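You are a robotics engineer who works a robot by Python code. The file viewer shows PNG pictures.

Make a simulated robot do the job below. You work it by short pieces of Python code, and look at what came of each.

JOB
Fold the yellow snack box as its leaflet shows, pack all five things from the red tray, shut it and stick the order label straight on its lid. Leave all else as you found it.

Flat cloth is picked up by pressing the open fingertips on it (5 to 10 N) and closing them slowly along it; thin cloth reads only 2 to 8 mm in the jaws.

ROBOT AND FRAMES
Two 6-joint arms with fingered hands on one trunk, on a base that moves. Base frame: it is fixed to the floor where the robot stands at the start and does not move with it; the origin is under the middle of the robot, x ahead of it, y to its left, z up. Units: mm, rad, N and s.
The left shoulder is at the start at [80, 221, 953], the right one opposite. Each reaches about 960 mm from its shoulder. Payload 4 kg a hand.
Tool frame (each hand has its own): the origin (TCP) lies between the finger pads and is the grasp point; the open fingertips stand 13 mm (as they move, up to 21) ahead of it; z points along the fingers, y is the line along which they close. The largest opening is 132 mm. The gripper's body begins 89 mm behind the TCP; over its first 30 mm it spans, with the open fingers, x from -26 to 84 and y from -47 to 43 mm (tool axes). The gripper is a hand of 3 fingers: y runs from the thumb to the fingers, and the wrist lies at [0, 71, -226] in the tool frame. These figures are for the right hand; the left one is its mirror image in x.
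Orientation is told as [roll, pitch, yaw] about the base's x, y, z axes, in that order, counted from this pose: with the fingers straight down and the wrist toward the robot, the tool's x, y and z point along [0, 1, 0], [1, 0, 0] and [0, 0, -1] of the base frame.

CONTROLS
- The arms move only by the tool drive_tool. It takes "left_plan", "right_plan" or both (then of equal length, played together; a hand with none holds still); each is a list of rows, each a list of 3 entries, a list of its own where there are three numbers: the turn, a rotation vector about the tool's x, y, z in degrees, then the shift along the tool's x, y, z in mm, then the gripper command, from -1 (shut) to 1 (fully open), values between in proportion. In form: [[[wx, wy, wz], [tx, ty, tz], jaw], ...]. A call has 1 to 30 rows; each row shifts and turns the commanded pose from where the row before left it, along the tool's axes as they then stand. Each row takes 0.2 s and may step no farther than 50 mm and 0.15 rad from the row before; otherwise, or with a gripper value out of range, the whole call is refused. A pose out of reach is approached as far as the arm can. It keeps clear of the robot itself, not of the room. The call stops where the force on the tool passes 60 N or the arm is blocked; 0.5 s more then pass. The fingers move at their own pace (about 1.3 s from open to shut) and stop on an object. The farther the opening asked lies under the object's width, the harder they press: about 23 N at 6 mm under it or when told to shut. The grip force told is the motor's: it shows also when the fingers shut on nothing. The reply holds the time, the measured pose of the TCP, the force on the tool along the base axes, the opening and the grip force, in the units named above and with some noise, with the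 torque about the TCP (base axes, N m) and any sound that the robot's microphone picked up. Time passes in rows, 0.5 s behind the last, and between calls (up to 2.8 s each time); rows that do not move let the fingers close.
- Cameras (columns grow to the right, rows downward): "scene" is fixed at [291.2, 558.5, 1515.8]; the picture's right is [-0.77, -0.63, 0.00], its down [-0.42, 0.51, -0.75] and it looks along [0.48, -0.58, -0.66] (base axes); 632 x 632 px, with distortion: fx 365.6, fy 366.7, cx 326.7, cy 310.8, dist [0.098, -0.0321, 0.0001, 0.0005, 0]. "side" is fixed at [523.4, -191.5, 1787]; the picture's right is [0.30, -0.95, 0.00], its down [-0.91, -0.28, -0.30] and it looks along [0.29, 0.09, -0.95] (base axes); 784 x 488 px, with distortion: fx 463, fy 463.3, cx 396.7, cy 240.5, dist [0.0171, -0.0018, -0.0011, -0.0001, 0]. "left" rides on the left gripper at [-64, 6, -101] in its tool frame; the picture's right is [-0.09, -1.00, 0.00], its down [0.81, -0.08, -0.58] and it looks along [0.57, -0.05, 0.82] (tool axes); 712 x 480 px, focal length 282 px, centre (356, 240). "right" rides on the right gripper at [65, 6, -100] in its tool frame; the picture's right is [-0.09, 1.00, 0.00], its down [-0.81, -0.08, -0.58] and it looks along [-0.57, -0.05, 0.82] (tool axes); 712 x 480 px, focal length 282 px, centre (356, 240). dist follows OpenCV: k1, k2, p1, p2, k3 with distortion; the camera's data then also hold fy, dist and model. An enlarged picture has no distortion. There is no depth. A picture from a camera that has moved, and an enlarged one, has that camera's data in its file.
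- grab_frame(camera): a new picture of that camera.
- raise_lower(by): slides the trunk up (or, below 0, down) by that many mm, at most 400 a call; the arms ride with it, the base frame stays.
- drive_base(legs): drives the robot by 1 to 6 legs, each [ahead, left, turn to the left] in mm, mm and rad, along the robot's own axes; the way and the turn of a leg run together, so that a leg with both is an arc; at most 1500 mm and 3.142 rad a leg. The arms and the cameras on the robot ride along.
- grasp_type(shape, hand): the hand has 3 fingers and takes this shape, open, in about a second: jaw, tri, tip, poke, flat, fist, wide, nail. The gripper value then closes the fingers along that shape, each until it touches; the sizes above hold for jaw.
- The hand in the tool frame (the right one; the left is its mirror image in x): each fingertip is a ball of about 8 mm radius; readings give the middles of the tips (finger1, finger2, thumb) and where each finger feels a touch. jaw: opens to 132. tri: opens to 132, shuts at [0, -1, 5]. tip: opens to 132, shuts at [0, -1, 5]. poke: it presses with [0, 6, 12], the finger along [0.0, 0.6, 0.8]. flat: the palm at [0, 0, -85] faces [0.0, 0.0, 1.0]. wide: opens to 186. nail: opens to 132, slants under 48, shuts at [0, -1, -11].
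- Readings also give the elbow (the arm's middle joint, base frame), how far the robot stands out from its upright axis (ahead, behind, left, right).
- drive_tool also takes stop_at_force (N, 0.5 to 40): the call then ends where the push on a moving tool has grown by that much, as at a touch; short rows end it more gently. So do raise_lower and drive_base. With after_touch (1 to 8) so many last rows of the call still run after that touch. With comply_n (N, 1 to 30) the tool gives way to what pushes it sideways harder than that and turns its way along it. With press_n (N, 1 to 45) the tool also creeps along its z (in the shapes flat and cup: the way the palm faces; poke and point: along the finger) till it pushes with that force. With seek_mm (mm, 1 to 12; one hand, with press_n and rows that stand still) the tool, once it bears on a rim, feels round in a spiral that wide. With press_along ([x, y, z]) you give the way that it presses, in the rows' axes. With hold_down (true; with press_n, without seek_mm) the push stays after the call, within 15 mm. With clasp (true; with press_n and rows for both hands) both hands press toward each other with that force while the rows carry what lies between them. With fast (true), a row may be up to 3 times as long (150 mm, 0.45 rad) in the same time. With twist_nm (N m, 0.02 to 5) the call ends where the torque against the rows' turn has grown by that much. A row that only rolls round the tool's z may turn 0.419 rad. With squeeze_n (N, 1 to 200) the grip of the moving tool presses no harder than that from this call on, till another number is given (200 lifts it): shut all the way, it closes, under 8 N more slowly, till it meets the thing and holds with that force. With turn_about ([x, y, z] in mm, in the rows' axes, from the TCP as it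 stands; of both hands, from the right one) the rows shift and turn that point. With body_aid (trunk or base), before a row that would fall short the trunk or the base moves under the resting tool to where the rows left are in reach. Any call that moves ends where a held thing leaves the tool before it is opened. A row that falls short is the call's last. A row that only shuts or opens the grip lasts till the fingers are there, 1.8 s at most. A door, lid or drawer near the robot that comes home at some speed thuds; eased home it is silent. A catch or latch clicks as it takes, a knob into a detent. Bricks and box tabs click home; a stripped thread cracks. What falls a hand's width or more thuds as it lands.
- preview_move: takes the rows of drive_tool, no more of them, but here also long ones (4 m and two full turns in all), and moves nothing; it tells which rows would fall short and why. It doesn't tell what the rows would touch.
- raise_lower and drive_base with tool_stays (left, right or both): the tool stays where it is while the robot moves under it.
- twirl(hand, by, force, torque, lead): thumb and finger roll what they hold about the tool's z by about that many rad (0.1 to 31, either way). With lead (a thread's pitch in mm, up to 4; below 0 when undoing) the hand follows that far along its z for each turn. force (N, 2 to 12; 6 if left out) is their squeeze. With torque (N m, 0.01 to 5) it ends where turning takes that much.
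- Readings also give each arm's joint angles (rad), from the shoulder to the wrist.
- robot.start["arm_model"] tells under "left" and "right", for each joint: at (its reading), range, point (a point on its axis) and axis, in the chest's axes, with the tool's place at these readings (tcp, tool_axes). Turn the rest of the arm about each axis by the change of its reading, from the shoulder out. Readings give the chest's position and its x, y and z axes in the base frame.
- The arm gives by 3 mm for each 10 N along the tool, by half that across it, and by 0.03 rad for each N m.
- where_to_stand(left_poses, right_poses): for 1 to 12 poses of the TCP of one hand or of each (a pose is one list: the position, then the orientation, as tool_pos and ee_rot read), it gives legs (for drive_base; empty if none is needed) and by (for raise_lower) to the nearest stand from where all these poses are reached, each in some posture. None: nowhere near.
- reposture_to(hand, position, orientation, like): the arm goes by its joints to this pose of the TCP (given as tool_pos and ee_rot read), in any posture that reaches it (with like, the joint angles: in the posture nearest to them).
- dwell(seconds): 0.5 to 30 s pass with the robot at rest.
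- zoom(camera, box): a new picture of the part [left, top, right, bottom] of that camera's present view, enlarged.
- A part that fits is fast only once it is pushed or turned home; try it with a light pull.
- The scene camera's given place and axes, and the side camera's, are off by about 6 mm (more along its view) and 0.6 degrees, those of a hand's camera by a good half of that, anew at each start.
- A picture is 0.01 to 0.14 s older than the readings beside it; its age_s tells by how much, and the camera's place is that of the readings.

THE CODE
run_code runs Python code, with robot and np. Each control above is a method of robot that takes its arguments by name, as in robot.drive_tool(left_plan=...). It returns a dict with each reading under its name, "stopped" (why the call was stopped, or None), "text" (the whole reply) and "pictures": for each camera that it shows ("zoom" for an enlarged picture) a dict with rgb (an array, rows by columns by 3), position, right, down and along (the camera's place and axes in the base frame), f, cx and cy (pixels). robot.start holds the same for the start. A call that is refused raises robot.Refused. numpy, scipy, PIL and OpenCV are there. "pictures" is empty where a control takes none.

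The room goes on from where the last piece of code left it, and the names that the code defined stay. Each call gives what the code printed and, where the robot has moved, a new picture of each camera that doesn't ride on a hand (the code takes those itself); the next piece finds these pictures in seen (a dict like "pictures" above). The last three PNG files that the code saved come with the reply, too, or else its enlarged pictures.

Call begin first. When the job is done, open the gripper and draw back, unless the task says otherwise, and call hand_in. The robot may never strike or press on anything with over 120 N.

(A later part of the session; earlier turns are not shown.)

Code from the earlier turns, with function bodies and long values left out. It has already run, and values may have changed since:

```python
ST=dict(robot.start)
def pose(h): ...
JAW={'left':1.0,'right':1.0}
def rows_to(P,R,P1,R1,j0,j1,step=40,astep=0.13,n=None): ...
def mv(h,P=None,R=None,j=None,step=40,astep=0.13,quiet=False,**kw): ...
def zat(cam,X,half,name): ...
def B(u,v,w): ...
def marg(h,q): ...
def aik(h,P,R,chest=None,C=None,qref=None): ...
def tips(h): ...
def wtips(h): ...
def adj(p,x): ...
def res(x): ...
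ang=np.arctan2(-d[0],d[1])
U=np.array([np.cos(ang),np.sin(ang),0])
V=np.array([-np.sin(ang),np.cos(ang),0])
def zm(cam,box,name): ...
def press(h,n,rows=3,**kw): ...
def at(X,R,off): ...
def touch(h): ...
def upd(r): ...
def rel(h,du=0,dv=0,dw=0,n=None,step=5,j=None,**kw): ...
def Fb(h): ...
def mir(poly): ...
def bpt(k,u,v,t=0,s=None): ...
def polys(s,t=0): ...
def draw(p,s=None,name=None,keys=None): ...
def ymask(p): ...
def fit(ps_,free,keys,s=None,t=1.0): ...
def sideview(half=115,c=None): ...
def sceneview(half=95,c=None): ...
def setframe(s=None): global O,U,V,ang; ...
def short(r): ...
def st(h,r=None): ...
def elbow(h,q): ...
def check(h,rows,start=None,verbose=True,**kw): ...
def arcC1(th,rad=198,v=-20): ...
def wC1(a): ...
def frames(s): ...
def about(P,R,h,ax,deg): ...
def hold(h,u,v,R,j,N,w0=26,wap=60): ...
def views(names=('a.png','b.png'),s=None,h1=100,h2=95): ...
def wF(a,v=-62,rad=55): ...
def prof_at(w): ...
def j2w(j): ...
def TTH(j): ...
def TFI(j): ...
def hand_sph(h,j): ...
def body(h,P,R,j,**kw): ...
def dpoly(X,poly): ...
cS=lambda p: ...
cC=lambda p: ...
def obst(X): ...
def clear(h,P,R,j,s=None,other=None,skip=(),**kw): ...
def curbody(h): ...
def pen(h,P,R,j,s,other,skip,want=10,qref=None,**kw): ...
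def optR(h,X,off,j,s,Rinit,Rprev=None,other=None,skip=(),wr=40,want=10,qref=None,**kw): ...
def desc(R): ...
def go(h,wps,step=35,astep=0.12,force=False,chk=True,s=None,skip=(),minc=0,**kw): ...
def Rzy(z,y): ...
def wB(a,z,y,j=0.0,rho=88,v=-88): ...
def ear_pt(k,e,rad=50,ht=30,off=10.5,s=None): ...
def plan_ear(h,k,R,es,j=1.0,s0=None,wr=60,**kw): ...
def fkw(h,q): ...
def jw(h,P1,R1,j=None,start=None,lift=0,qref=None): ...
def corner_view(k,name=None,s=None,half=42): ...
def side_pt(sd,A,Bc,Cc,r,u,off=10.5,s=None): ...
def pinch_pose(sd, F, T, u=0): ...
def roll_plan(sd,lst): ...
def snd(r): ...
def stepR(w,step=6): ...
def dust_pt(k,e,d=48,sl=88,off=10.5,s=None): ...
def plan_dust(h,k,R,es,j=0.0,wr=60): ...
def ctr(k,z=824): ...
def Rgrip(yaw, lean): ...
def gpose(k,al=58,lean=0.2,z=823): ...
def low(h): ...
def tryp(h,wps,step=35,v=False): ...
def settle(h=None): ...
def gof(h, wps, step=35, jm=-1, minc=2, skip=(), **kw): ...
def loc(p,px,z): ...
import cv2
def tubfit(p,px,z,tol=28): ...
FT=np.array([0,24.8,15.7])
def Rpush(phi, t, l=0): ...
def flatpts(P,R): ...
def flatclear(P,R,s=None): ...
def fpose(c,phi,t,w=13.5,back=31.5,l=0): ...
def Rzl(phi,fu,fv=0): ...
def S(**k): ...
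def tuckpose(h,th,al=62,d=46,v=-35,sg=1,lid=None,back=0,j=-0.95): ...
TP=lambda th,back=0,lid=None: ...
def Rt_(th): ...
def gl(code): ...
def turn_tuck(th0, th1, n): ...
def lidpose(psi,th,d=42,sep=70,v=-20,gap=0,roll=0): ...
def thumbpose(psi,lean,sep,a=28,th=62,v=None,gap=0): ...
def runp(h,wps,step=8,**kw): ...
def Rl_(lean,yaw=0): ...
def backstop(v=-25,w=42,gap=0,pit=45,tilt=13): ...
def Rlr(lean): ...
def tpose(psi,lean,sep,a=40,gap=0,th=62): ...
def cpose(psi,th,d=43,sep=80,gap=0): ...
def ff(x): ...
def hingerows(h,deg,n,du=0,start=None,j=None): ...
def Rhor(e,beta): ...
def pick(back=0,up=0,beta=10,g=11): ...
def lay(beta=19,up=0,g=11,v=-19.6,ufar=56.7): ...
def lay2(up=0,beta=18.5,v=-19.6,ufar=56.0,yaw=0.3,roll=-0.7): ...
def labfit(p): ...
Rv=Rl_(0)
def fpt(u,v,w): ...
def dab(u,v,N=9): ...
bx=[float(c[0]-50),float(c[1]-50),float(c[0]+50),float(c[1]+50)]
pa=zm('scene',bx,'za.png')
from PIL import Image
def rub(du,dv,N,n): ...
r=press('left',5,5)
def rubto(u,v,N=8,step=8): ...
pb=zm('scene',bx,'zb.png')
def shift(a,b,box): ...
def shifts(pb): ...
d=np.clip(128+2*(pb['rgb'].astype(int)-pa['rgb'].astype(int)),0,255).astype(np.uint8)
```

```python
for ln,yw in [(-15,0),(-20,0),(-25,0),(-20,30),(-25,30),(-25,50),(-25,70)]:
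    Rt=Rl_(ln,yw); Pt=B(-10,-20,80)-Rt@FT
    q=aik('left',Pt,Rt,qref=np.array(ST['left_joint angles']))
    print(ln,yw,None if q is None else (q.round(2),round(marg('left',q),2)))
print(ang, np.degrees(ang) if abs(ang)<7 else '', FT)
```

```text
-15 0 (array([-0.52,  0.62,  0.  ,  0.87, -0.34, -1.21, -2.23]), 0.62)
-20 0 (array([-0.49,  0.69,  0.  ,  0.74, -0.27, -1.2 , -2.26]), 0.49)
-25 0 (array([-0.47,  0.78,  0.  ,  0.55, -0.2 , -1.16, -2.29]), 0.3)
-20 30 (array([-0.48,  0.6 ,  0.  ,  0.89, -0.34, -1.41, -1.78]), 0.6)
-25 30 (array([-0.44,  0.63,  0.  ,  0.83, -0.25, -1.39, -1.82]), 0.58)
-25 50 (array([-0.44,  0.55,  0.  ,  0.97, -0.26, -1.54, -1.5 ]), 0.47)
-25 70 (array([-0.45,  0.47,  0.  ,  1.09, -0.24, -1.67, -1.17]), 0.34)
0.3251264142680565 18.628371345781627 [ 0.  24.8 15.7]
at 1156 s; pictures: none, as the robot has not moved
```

```python
Rt=Rl_(-25,25)
r=gof('left',[(B(0,-20,104)-Rt@FT,Rt,1.0)]); print(low('left'))
mv('left',B(0,-20,90)-Rt@FT,Rt,step=10,quiet=True)
r=rel('left',dw=-20,step=2,stop_at_force=2.0); print(r['stopped'],low('left'))
def dn(N,n=5,rows=None):
    P,R=pose('left'); rr=(rows or [])+[[[0,0,0],[0,0,0],1.0]]*n
    r=upd(robot.drive_tool(left_plan=rr,press_n=N,press_along=[float(x) for x in R.T@np.array([0,0,-1.])])); F=np.array(r['left_mean force'])
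    print(low('left')[:2],'F uvw',np.round([F@U,F@V,F[2]],2),r['stopped'],[l for l in r['text'].split('\n') if 'touch' in l][:2]); snd(r); return r
dn(8,6)
pb=zm('scene',bx,'zb.png'); shifts(pb)
```

```text
l tcp [ 28.   -6.  105.1] w 0.0 F [-0.   0.5  0.3] touch [] 
   margin 0.59 (101.5, 'palm', 'back', 5)
[[-1.7, -6.2, 99.9], [8.3, -28.5, 99.9], [9.0, -14.7, 112.1]]
stopped in row 9 (left hand): the force on the tool changed by as much as was asked; the commanded pose now lies on the row's line, as far along as the tool got [[-4.4, -9.9, 78.3], [5.8, -32.0, 78.2], [6.6, -18.2, 90.3]]
[[-4.8, -10.4, 76.8], [5.4, -32.6, 76.7]] F uvw [ 0.01 -0.13  5.53] None []
labfar (array([-0.94,  0.05], dtype=float32), 0.964)
labnear (array([-0.92,  0.08], dtype=float32), 0.991)
corner (array([-0.64, -0.14], dtype=float32), 0.961)
corner2 (array([-0.12, -0.12], dtype=float32), 0.99)
print_ (array([-1.03, -0.2 ], dtype=float32), 0.979)
at 1163 s; pictures: scene, side, zb.png
```

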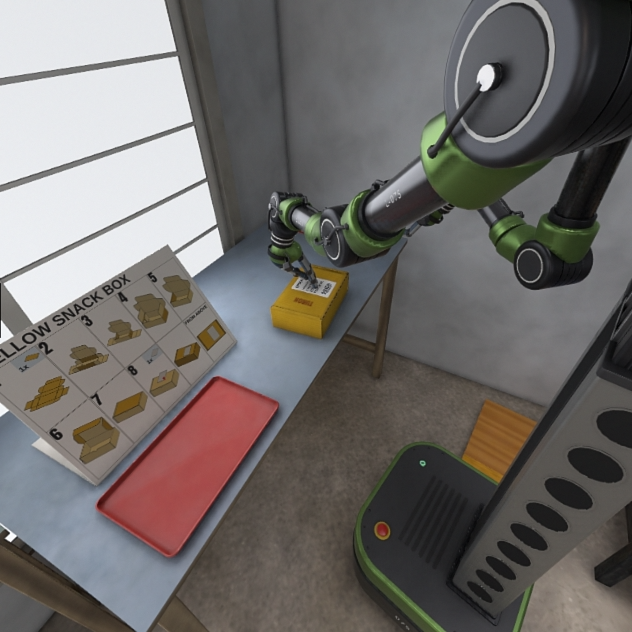

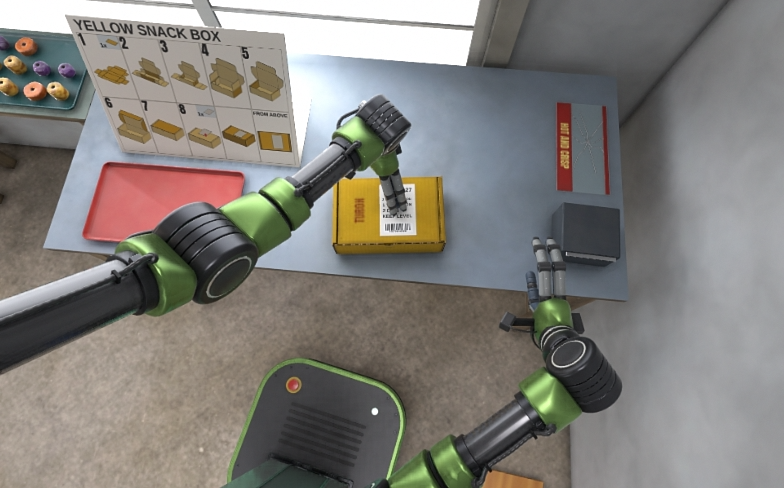

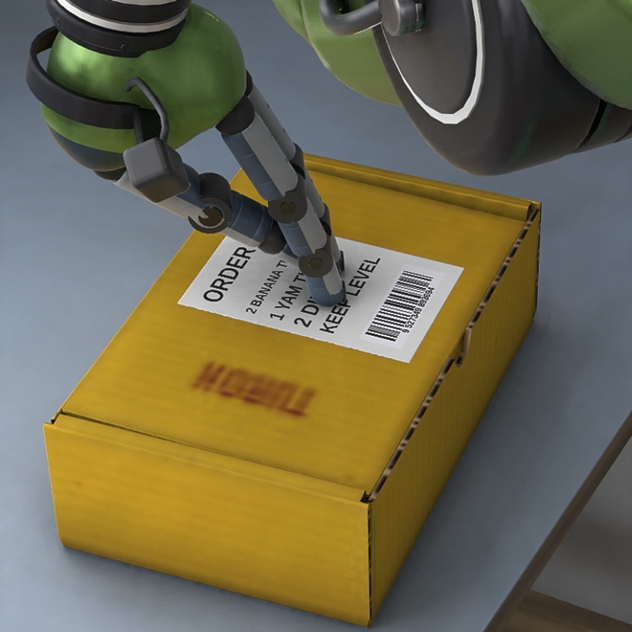

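```python
dn(9,8); dn(3,6)
P,R=pose('left'); dn(3,3,rows_to(P,R,P+6*V-2*U,R,1.0,1.0,50,n=6))
pb=zm('scene',bx,'zb.png'); shifts(pb)
d=np.clip(128+2*(pb['rgb'].astype(int)-pa['rgb'].astype(int)),0,255).astype(np.uint8); Image.fromarray(d).save('zd.png')
```

```text
[[-4.7, -10.4, 76.5], [5.5, -32.5, 76.5]] F uvw [0.02 0.51 8.57] None []
[[-4.7, -11.0, 77.6], [5.5, -33.2, 77.6]] F uvw [-0.06  0.23  4.62] None []
[[-6.6, -5.3, 77.7], [3.6, -27.5, 77.7]] F uvw [ 0.42 -1.13  3.08] None []
labfar (array([-1.01, -0.06], dtype=float32), 0.899)
labnear (array([-0.89, -0.05], dtype=float32), 0.984)
corner (array([-0.6 , -0.12], dtype=float32), 0.961)
corner2 (array([-0.12, -0.12], dtype=float32), 0.988)
print_ (array([-0.95, -0.26], dtype=float32), 0.971)
at 1169 s; pictures: scene, side, zb.png, zd.png
```

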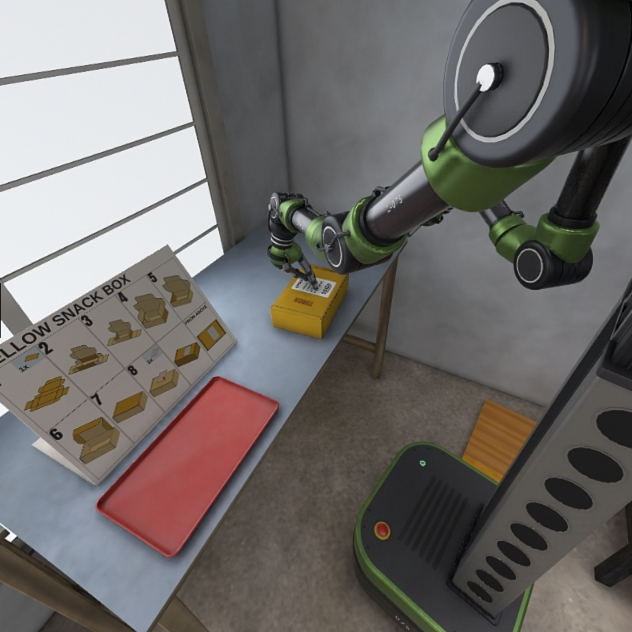

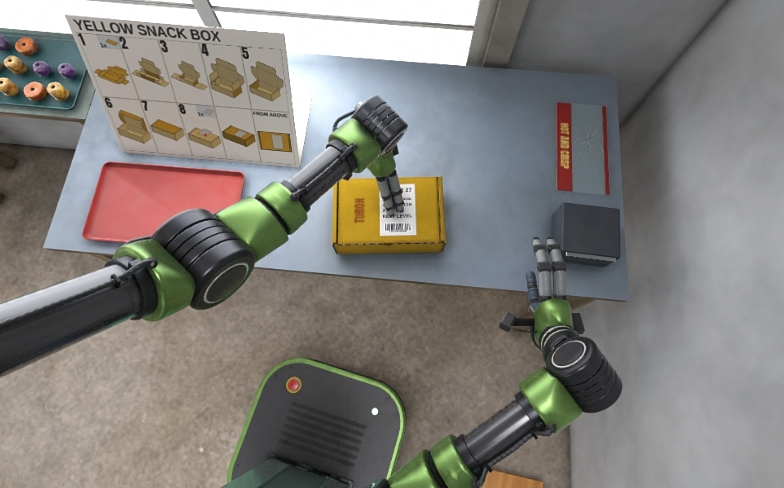

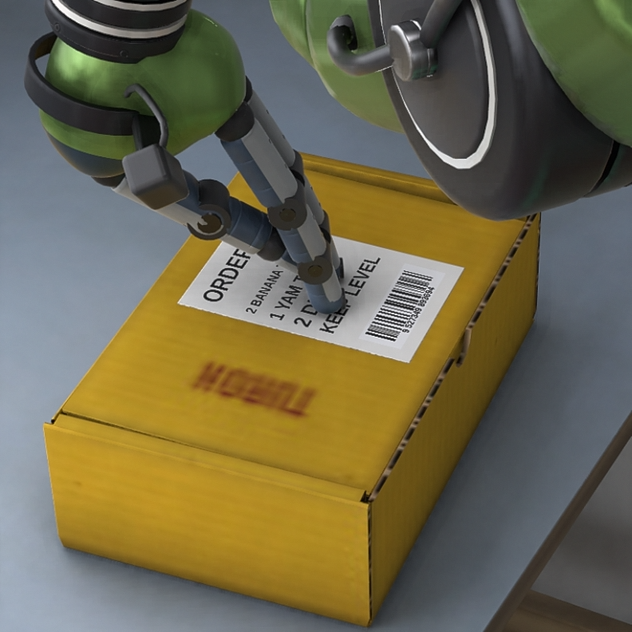

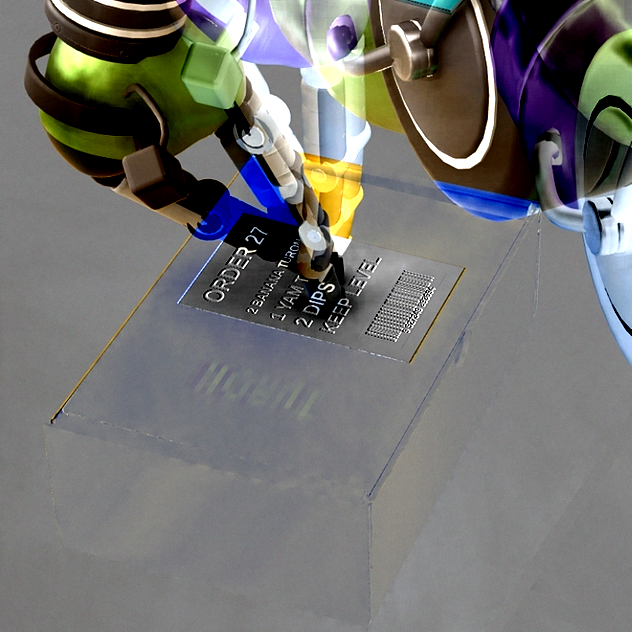

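```python
rel('left',dw=18,step=4)
r=gof('left',[(fpt(0,40,100),Rv,1.0)]); 
mv('left',fpt(0,40,89),Rv,step=10,quiet=True)
r=rel('left',dw=-18,step=2,stop_at_force=1.5); print(low('left'))
r=press('left',2,4); print(low('left')[:2],np.round(r['left_mean force'],1))
for k in range(4): rub(0,-3,2,3)
pb=zm('scene',bx,'zb.png'); shifts(pb)
```

```text
l tcp [ 25.   41.7 114.6] w 0.0 F [-0.3  0.9  0. ] touch [] 
   margin 0.61 (99.3, 'palm', 'lid', 0)
[[3.1, 50.4, 78.9], [2.6, 26.0, 78.7], [3.5, 38.2, 92.5]]
[[2.8, 50.7, 78.4], [2.3, 26.3, 78.2]] [-0.4  0.2  1.9]
[[2.2, 47.1, 79.3], [1.7, 22.7, 79.1]] F uvw [-0.18  0.83  1.72] None
[[2.5, 47.0, 77.7], [2.0, 22.6, 77.5]] F uvw [-0.1   1.17  2.38] None
[[2.9, 42.1, 78.8], [2.3, 17.7, 78.6]] F uvw [-0.12  2.49  1.6 ] None
[[2.8, 38.7, 78.8], [2.3, 14.3, 78.6]] F uvw [0.26 2.81 2.95] None
labfar (array([ 1.11, -1.68], dtype=float32), 0.19)
labnear (array([-0.23, -1.51], dtype=float32), 0.555)
corner (array([-7.08, -0.51], dtype=float32), 0.064)
corner2 (array([ 6.3 , -9.29], dtype=float32), 0.975)
print_ (array([ 5.32, -8.97], dtype=float32), 0.63)
at 1181 s; pictures: scene, side, zb.png
```

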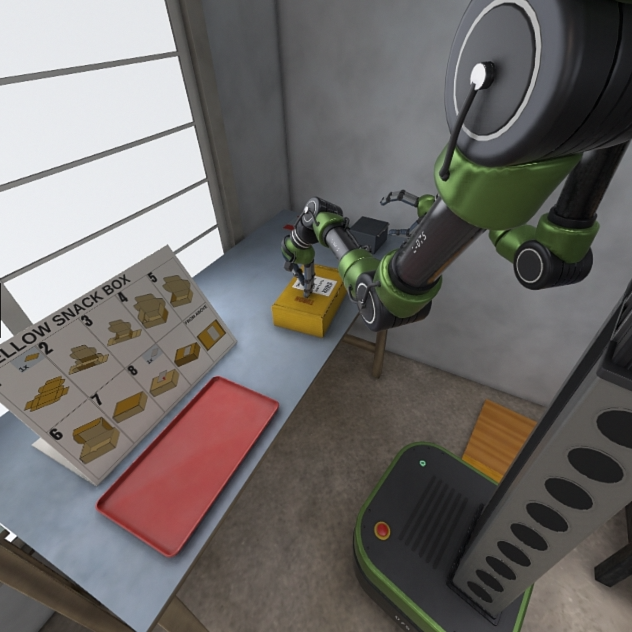

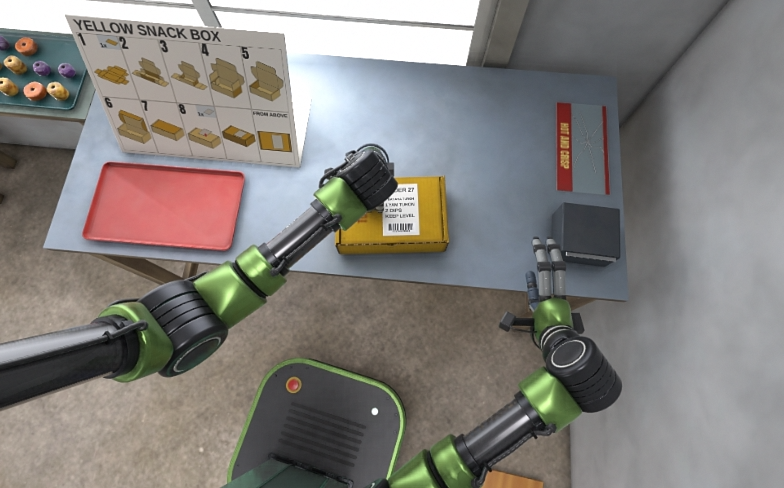

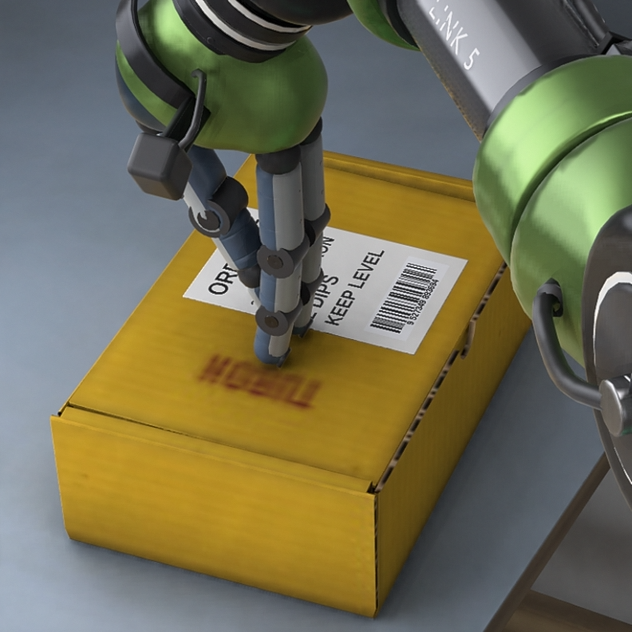

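```python
rel('left',dv=2,dw=3,n=2); rel('left',dw=12,step=4)
dab(0,-12,8)
r=gof('left',[(fpt(0,-10,130),Rv,1.0),(B(-100,150,190),Rv,1.0),(B(-150,280,200),Rv,1.0)])
p=zat('side',B(0,-10,80),48,'z.png'); print(labfit(p))
p2=zm('scene',bx,'zb.png')
```

```text
(0, -12) [[3.3, -2.3, 79.1], [2.9, -26.7, 78.9]] [-0.5  0.4  7.4]
l tcp [-149.9  278.9  201.5] w 0.0 F [-0.6 -0.1  0.1] touch [] 
   margin 0.15 (132.2, 'palm', 'lid', 0)
(0.2, -25.9, 114.3, 75.4, 0.41)
at 1192 s; pictures: scene, side, z.png, zb.png
```

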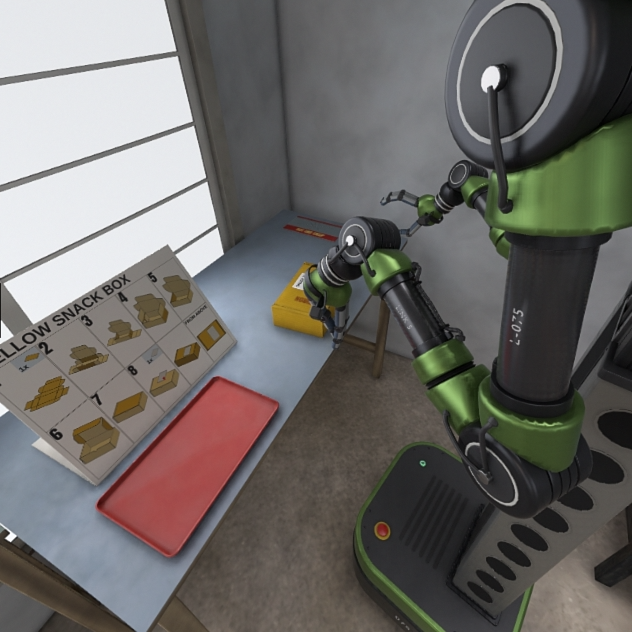

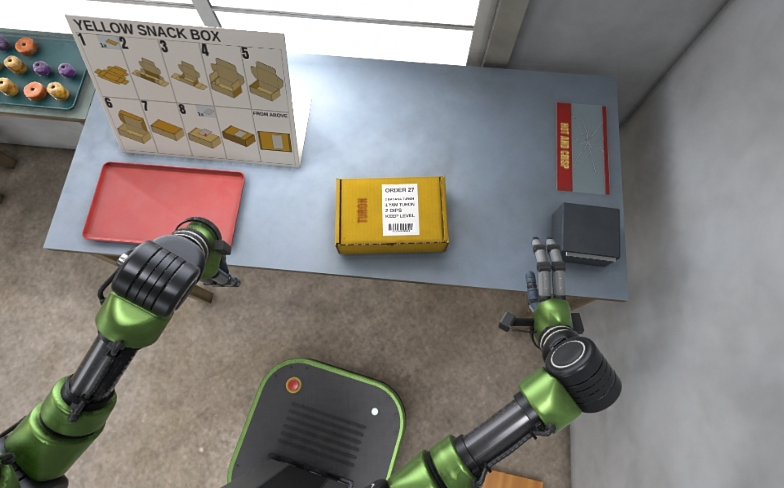

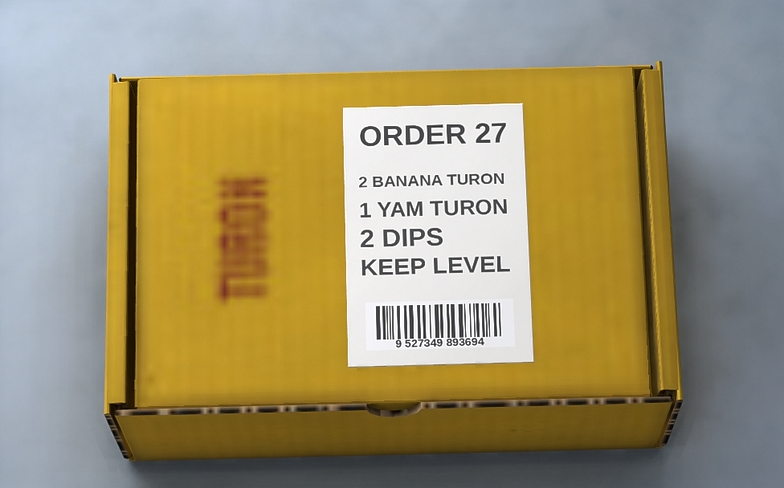

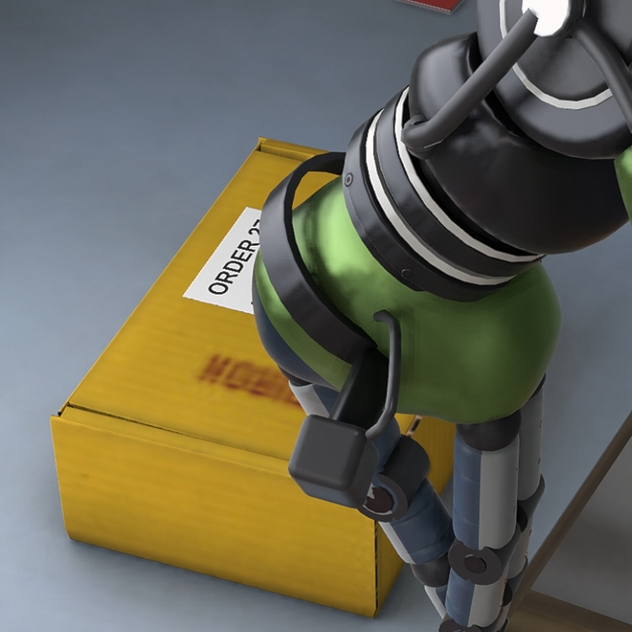

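```python
r=upd(robot.grasp_type(shape='jaw',hand='left')); JAW['left']=1.0
r=upd(robot.drive_tool(left_plan=[[[0,0,0],[0,0,0],1.0]]*3,right_plan=[[[0,0,0],[0,0,0],1.0]]*3)); JAW['right']=1.0
r=upd(robot.raise_lower(by=80)); print(r['stopped']); st('left',r); st('right',r); snd(r)
r=upd(robot.dwell(seconds=3)); snd(r); print(r['left_width'],r['right_width'])
a=robot.start['pictures']['side']['rgb']; b=robot.grab_frame(camera='side')['pictures']['side']['rgb']
Image.fromarray(np.vstack([a,b])).save('cmp.png')
p2=zm('scene',bx,'zb.png')
p=zat('side',B(0,-10,80),48,'z.png'); print(labfit(p))
```

```text
None
l tcp [-150.1  278.7  280.6] w 132.1 F [-0.1 -0.6 -0.4] touch [] 
r tcp [-152.5 -260.   280.6] w 130.9 F [-0.3  0.2  0.8] touch [] 
132.1 130.9
(0.2, -25.9, 114.3, 75.4, 0.46)
at 1199 s; pictures: scene, side, cmp.png, zb.png, z.png
```

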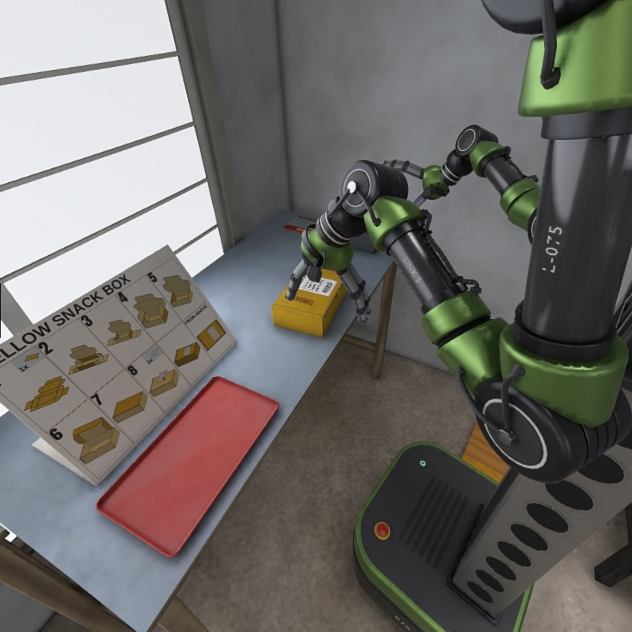

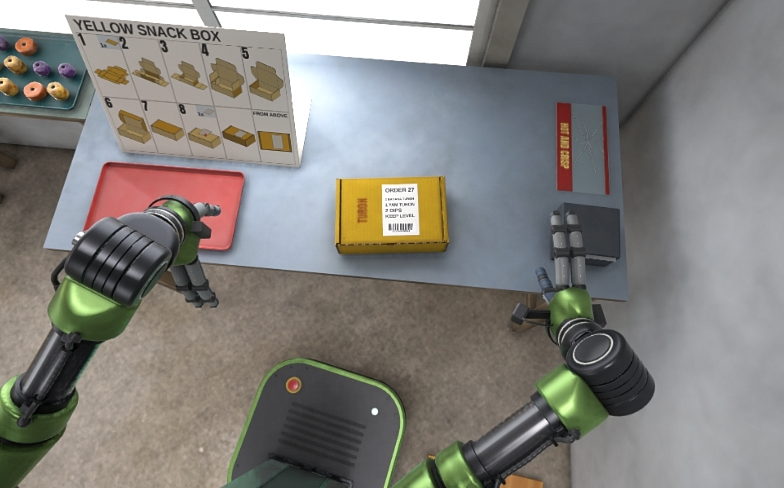

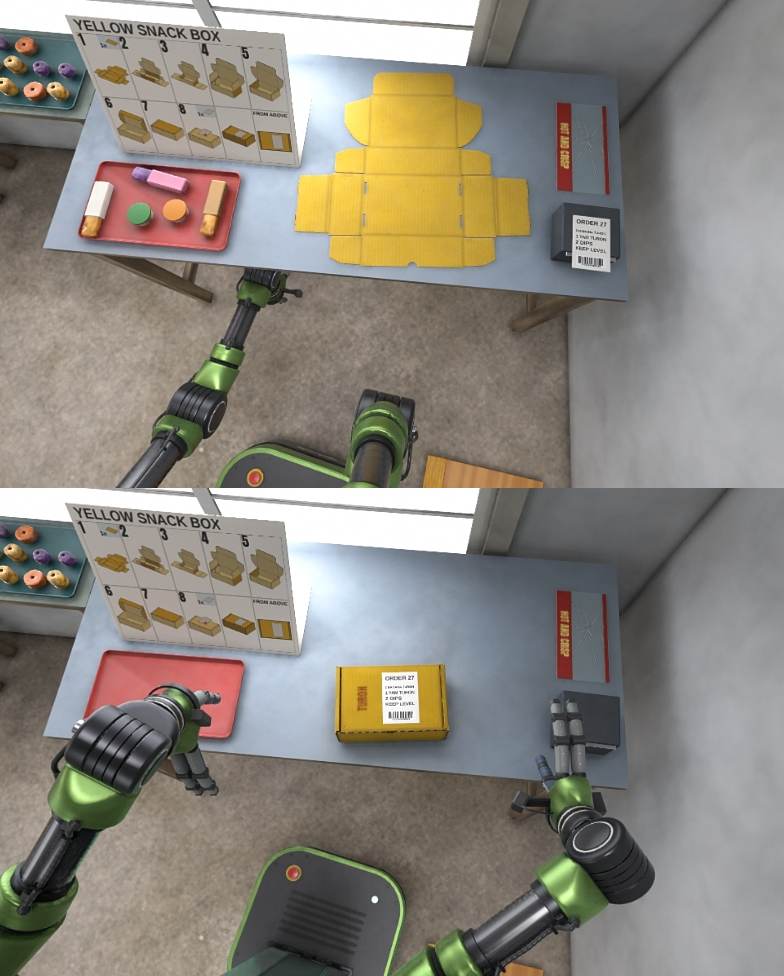

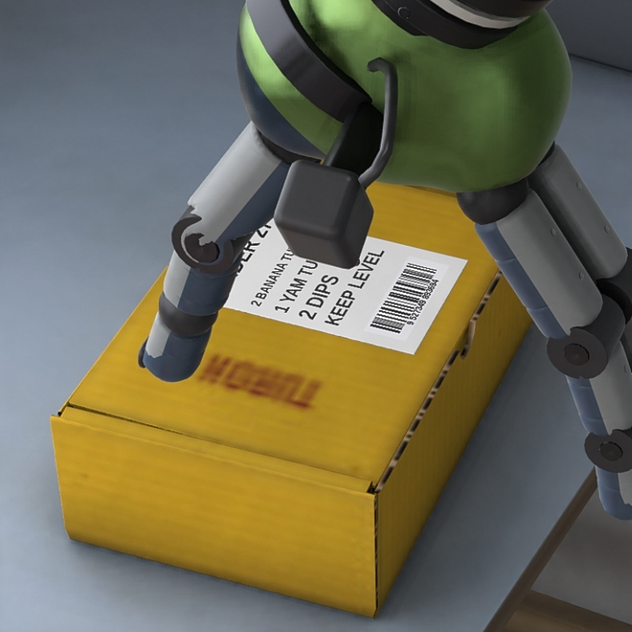

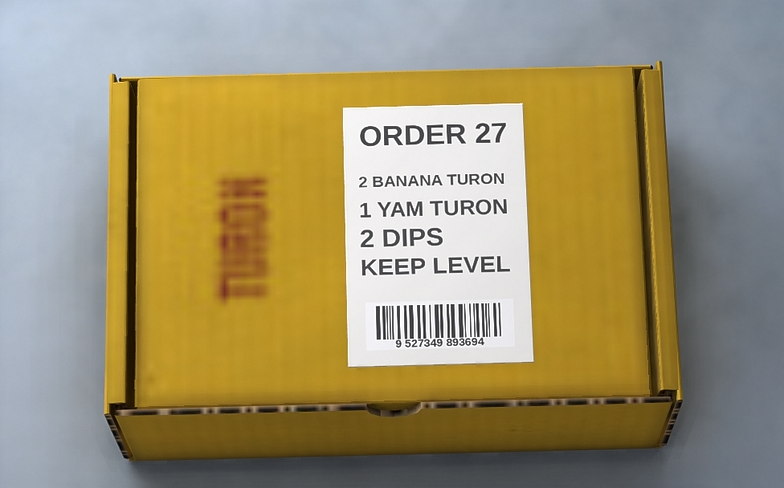

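Request:
hand_in()

```text
Handed in.
```

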